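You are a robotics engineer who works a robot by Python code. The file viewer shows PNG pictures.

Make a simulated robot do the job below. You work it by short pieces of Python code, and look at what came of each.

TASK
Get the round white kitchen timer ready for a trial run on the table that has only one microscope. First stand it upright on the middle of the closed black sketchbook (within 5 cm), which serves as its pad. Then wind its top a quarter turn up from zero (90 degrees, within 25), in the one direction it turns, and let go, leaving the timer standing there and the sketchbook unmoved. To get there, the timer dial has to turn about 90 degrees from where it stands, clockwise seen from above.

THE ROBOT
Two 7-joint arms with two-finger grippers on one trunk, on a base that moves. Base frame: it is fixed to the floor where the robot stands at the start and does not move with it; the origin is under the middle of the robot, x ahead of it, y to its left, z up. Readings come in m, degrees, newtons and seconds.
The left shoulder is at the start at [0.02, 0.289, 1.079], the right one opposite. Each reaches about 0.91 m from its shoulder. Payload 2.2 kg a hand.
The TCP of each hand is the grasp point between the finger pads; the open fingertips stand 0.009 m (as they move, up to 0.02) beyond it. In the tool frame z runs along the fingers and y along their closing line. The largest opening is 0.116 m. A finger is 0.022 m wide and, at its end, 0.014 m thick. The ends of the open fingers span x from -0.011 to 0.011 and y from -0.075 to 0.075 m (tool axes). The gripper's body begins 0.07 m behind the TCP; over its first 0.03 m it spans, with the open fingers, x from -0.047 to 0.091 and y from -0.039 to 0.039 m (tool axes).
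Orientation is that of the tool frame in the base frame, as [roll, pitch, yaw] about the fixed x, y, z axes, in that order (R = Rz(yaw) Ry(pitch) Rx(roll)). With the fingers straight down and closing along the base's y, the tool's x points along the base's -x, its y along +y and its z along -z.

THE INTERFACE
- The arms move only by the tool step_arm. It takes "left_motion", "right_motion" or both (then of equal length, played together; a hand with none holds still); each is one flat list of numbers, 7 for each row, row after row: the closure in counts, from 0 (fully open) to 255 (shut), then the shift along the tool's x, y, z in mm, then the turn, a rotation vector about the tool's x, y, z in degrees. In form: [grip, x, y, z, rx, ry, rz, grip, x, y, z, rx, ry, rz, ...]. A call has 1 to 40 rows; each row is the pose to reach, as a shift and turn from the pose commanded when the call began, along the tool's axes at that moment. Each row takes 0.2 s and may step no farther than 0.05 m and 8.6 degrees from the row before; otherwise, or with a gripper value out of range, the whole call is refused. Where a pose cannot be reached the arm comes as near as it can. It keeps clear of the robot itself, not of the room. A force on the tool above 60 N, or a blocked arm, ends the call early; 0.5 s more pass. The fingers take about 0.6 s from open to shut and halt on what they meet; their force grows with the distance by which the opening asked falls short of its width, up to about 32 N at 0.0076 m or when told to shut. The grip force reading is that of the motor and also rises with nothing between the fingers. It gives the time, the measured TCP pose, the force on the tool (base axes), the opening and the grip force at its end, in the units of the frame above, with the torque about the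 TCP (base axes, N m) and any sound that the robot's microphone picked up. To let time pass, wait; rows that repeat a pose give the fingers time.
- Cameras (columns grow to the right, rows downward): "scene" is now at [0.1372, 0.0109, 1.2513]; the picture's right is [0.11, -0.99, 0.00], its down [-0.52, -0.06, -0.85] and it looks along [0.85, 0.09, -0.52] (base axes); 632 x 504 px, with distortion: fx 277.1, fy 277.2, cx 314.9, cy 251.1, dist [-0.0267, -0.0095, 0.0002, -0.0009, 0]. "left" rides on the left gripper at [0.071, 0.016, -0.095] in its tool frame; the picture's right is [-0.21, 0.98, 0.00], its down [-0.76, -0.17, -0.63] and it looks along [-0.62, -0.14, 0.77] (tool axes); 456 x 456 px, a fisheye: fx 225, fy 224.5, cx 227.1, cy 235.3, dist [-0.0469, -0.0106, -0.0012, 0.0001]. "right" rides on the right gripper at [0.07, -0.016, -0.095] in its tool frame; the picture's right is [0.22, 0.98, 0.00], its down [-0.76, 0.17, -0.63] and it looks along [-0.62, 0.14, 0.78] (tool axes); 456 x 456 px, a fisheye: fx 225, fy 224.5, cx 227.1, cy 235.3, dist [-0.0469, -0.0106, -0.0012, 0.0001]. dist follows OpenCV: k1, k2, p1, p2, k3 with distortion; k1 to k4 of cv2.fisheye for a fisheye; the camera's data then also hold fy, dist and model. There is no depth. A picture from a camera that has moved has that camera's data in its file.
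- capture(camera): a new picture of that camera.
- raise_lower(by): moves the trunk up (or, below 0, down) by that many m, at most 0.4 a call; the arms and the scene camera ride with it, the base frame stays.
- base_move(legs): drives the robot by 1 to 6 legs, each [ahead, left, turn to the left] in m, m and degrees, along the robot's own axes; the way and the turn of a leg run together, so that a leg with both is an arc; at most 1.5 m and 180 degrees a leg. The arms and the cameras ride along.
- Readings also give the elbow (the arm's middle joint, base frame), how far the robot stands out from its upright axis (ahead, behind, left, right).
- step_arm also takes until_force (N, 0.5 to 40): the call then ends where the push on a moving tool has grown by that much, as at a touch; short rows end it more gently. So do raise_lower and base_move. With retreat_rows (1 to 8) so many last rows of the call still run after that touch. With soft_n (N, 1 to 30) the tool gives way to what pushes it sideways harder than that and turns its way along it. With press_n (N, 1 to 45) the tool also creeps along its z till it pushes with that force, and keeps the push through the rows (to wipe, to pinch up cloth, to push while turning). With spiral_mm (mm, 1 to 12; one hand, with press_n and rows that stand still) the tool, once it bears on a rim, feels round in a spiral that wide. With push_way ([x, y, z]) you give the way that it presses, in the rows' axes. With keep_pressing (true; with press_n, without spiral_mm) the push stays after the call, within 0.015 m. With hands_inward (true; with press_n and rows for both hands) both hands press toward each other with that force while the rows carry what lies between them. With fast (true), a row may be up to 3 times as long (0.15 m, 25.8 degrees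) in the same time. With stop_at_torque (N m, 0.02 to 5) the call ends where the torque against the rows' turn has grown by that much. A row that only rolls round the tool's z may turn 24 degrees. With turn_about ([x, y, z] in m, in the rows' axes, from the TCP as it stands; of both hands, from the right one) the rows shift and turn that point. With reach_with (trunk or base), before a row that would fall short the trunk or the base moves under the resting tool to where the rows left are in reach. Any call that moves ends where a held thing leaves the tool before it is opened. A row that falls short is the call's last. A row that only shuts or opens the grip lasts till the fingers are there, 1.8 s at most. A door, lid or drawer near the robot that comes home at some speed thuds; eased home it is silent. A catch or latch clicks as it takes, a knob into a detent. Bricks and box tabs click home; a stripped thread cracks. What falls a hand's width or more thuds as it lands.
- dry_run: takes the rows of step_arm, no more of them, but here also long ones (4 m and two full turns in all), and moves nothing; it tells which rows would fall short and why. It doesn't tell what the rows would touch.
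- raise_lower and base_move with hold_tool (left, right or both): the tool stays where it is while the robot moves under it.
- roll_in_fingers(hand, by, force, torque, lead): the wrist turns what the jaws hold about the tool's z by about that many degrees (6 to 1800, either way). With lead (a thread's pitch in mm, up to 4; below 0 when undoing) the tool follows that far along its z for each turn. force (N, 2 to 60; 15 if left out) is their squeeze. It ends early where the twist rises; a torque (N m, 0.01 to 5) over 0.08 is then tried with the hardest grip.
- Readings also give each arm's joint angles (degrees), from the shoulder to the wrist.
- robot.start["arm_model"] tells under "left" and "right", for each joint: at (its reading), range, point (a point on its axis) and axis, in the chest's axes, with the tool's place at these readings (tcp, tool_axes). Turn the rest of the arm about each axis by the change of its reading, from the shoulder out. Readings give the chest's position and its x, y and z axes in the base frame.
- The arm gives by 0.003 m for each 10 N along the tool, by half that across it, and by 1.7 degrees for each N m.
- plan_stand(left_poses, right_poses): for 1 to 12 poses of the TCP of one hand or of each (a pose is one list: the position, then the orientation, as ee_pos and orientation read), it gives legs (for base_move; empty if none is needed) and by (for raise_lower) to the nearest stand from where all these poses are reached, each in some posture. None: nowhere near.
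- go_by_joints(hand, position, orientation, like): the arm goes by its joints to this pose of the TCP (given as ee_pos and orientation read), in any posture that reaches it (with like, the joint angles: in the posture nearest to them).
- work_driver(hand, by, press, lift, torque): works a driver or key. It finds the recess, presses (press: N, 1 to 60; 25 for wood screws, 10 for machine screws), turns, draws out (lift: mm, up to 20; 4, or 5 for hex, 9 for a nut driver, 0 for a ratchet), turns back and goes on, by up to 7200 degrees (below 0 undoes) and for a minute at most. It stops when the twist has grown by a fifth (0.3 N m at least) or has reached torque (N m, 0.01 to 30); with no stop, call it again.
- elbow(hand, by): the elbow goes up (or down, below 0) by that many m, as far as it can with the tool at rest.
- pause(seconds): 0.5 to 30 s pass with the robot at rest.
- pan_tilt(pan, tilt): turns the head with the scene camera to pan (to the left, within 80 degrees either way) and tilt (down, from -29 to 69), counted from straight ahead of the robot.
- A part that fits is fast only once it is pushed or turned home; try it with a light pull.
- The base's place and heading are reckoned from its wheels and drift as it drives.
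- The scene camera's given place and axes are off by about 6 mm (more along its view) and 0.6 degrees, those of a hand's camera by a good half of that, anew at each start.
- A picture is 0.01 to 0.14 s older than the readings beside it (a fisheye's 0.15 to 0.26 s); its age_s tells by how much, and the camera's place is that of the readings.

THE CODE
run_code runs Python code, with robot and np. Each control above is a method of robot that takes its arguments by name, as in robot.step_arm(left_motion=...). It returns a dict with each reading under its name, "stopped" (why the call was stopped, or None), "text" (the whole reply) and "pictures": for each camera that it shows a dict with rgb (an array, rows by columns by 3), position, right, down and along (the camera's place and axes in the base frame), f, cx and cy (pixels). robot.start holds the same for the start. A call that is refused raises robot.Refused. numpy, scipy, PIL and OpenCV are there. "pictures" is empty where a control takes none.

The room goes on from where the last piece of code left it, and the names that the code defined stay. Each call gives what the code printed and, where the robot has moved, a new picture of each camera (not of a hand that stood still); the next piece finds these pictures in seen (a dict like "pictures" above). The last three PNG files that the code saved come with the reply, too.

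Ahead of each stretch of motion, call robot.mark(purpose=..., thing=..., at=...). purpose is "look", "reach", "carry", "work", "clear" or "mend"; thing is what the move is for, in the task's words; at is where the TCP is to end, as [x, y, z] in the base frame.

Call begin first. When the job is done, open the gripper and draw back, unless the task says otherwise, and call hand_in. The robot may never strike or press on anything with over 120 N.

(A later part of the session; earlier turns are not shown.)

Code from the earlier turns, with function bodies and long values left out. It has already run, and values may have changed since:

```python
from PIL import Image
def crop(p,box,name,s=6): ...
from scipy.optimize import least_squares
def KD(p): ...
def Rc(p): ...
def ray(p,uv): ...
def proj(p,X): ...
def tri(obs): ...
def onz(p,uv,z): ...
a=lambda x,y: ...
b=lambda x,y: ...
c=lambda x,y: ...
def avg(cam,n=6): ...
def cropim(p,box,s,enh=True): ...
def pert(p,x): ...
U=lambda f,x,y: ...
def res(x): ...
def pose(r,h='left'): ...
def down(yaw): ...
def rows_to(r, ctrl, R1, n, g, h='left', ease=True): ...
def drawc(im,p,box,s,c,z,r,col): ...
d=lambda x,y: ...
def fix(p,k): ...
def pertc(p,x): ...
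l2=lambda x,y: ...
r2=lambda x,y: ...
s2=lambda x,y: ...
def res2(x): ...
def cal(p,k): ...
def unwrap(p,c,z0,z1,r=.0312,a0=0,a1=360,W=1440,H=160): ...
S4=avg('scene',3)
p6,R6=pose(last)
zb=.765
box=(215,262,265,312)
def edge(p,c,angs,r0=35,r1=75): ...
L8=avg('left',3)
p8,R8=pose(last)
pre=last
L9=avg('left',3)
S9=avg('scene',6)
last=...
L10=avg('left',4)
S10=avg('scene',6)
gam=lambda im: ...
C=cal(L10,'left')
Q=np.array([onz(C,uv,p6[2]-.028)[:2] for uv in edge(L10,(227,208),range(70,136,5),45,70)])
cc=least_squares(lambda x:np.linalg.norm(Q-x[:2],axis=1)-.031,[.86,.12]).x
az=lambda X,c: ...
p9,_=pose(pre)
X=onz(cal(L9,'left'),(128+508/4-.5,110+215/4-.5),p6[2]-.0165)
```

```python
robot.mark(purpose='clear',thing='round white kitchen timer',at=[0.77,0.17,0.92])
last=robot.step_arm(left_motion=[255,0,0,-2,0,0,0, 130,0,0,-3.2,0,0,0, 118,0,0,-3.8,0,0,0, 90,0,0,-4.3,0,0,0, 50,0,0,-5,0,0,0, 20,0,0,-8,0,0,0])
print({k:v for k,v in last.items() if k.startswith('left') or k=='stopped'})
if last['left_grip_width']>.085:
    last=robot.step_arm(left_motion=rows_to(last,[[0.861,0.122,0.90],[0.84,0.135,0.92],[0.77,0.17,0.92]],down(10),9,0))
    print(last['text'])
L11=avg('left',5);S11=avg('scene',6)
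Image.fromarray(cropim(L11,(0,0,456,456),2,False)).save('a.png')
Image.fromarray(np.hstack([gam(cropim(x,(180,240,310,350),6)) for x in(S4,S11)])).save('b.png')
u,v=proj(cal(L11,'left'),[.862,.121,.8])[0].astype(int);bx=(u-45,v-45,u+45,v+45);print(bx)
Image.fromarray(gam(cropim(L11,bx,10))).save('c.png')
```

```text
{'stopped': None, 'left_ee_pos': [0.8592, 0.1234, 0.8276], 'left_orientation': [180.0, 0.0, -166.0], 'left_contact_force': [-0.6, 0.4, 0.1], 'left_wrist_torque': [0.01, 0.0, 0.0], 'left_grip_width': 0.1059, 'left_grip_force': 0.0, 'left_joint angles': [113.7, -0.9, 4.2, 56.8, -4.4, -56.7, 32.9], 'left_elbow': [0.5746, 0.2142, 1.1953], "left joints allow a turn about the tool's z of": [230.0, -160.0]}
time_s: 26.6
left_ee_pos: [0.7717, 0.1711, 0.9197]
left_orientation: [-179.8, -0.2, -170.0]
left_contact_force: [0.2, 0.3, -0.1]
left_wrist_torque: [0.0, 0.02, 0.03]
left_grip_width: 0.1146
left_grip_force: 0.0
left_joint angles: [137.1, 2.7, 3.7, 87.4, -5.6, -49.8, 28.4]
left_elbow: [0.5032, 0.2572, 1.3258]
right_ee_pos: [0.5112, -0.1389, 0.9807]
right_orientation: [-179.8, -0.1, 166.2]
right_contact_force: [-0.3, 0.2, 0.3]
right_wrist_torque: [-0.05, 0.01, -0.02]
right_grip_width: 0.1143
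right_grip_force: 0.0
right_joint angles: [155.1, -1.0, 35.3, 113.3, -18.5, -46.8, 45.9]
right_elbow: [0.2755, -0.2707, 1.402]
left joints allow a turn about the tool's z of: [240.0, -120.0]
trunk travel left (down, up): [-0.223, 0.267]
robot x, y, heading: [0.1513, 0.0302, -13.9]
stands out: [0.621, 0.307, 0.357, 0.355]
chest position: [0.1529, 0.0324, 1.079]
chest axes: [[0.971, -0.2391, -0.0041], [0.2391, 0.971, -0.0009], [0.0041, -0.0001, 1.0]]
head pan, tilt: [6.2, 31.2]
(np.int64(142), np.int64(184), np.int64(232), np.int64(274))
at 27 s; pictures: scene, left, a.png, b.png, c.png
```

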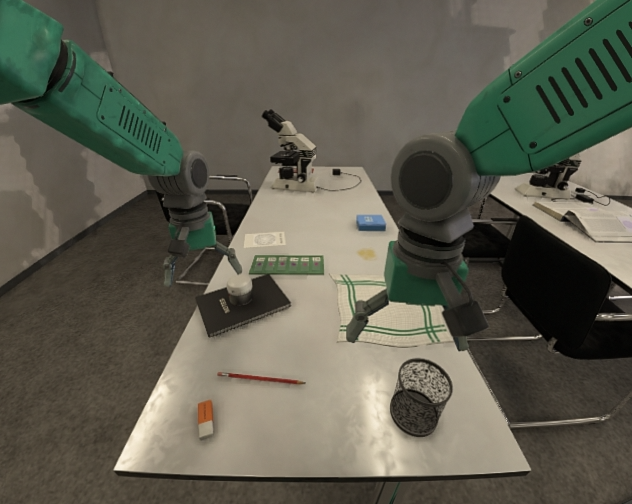

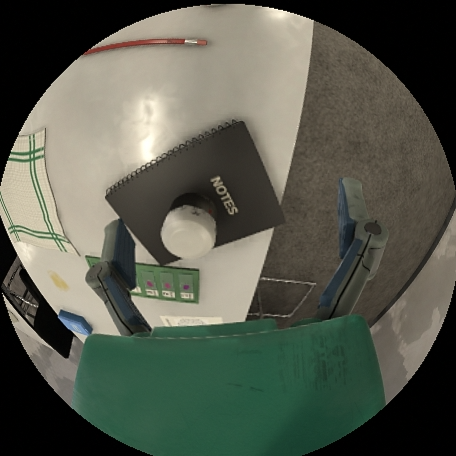

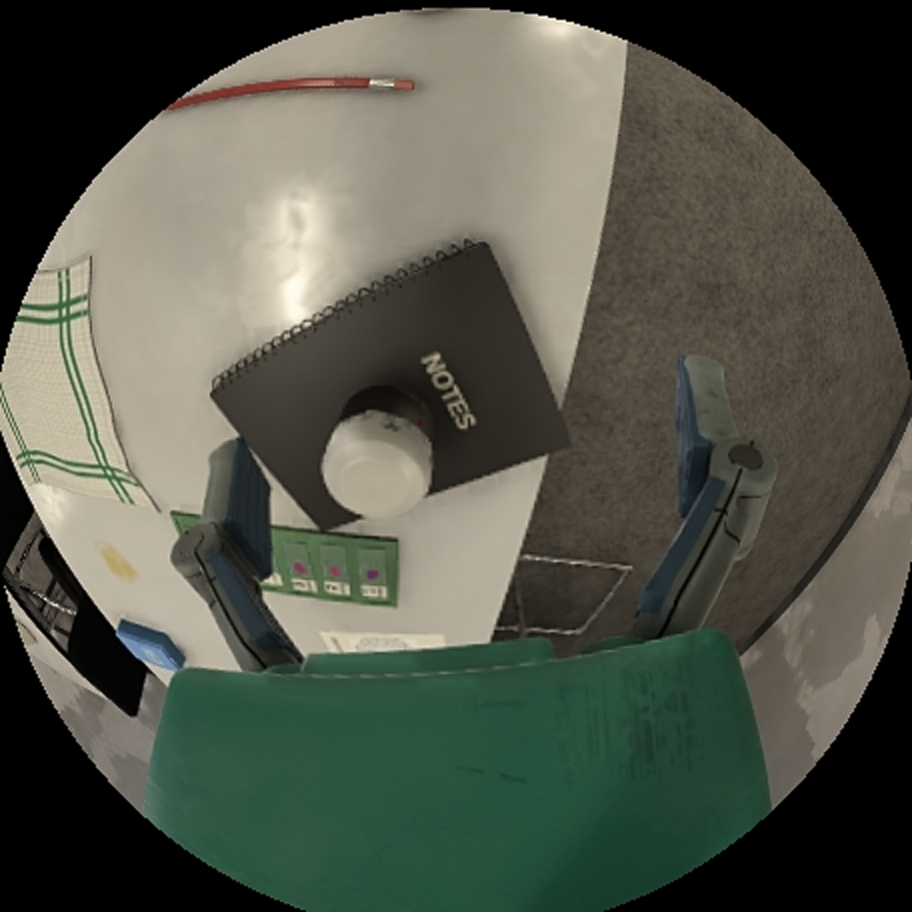

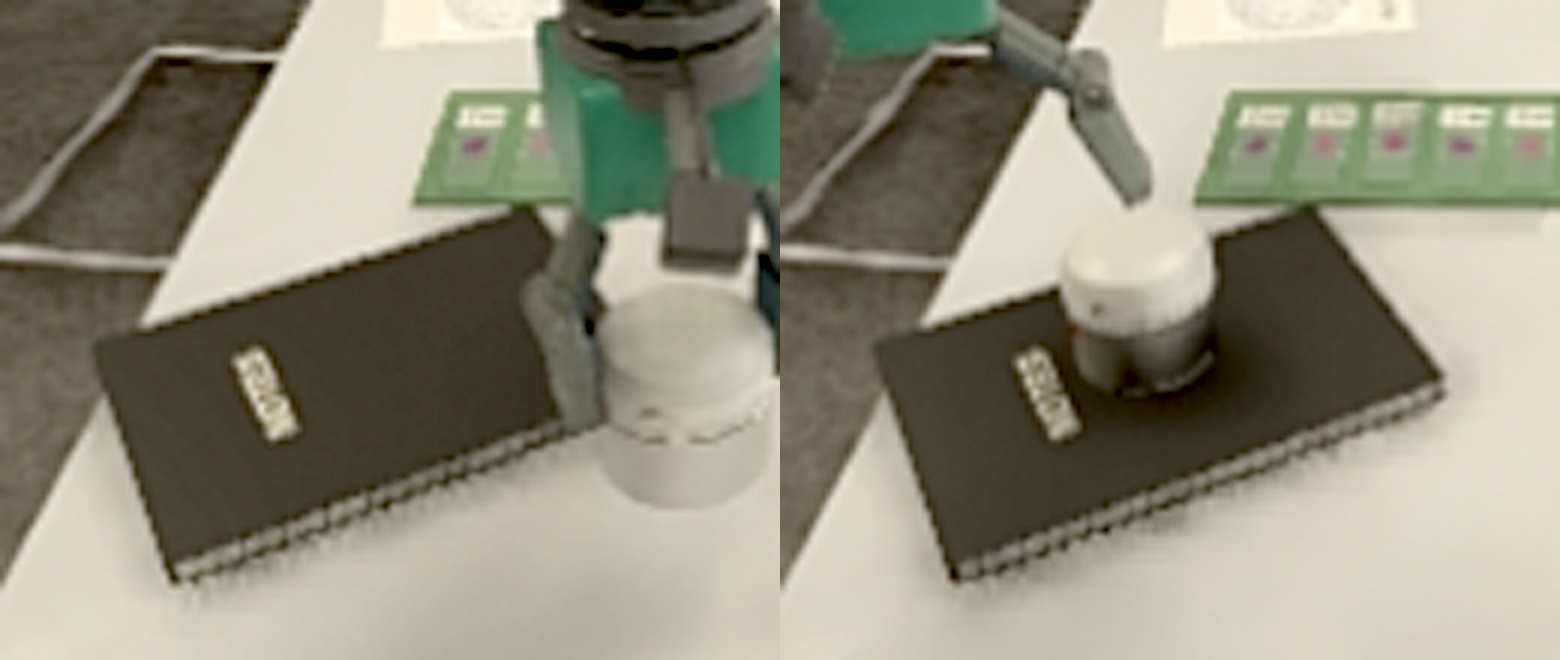

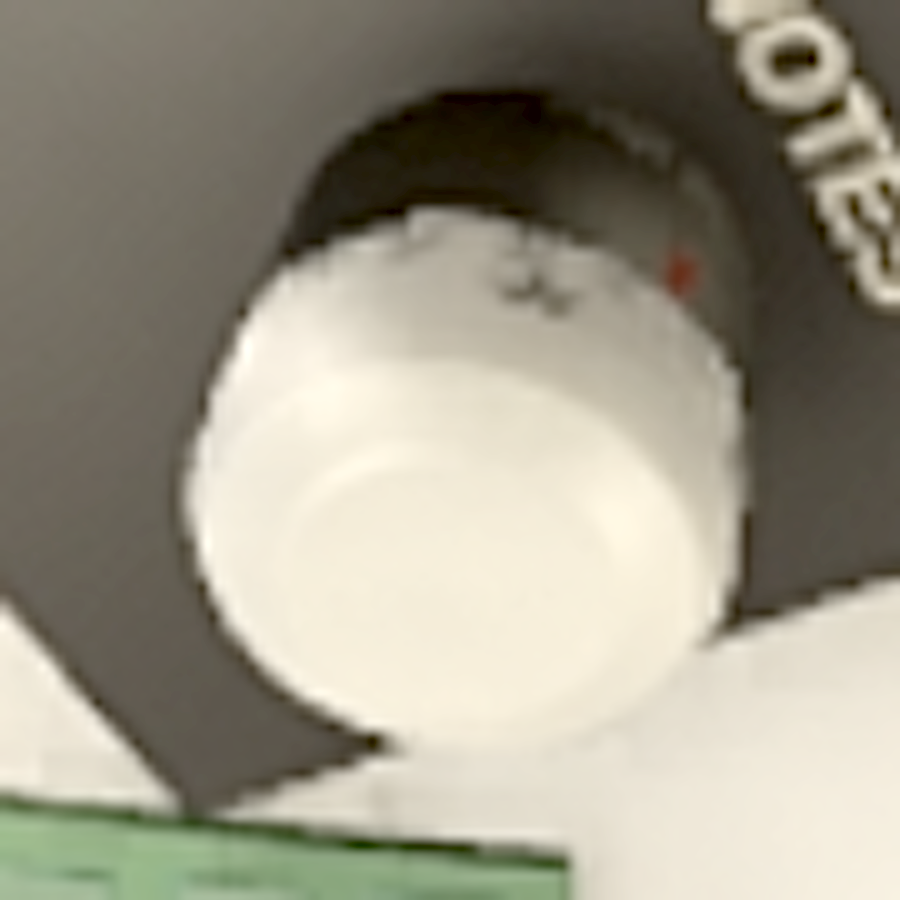

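```python
C=cal(L11,'left');e=lambda x,y:(bx[0]+x/10-.5,bx[1]+y/10-.5)
Q=np.array([onz(C,e(*uv),p6[2]-.028)[:2] for uv in[(285,265),(360,222),(450,207),(560,228),(660,280),(725,355)]])
cc=least_squares(lambda x:np.linalg.norm(Q-x[:2],axis=1)-.031,[.86,.12]).x
K4=np.array([onz(C,(u/2-.5,v/2-.5),zb)[:2] for u,v in[(486,240),(570,445),(323,531),(209,393)]])
print('timer',cc,'book',K4.round(3),K4.mean(0),'off',np.linalg.norm(cc-K4.mean(0)))
ap=az(onz(C,e(680,273),p6[2]-.031),cc);a20=az(onz(C,e(537,293),p6[2]-.0165),cc);print(ap,a20,'wound',120-(a20-ap))
```

```text
timer [0.85982621 0.1236507 ] book [[ 0.743  0.188]
 [ 0.879  0.245]
 [ 0.96   0.057]
 [ 0.826 -0.001]] [0.85217304 0.1222874 ] off 0.007773648761666669
127.70047116044883 156.92115627576024 wound 90.77931488468859
at 27 s; pictures: none, as the robot has not moved
```

Request:
hand_in()

```text
Handed in.
```

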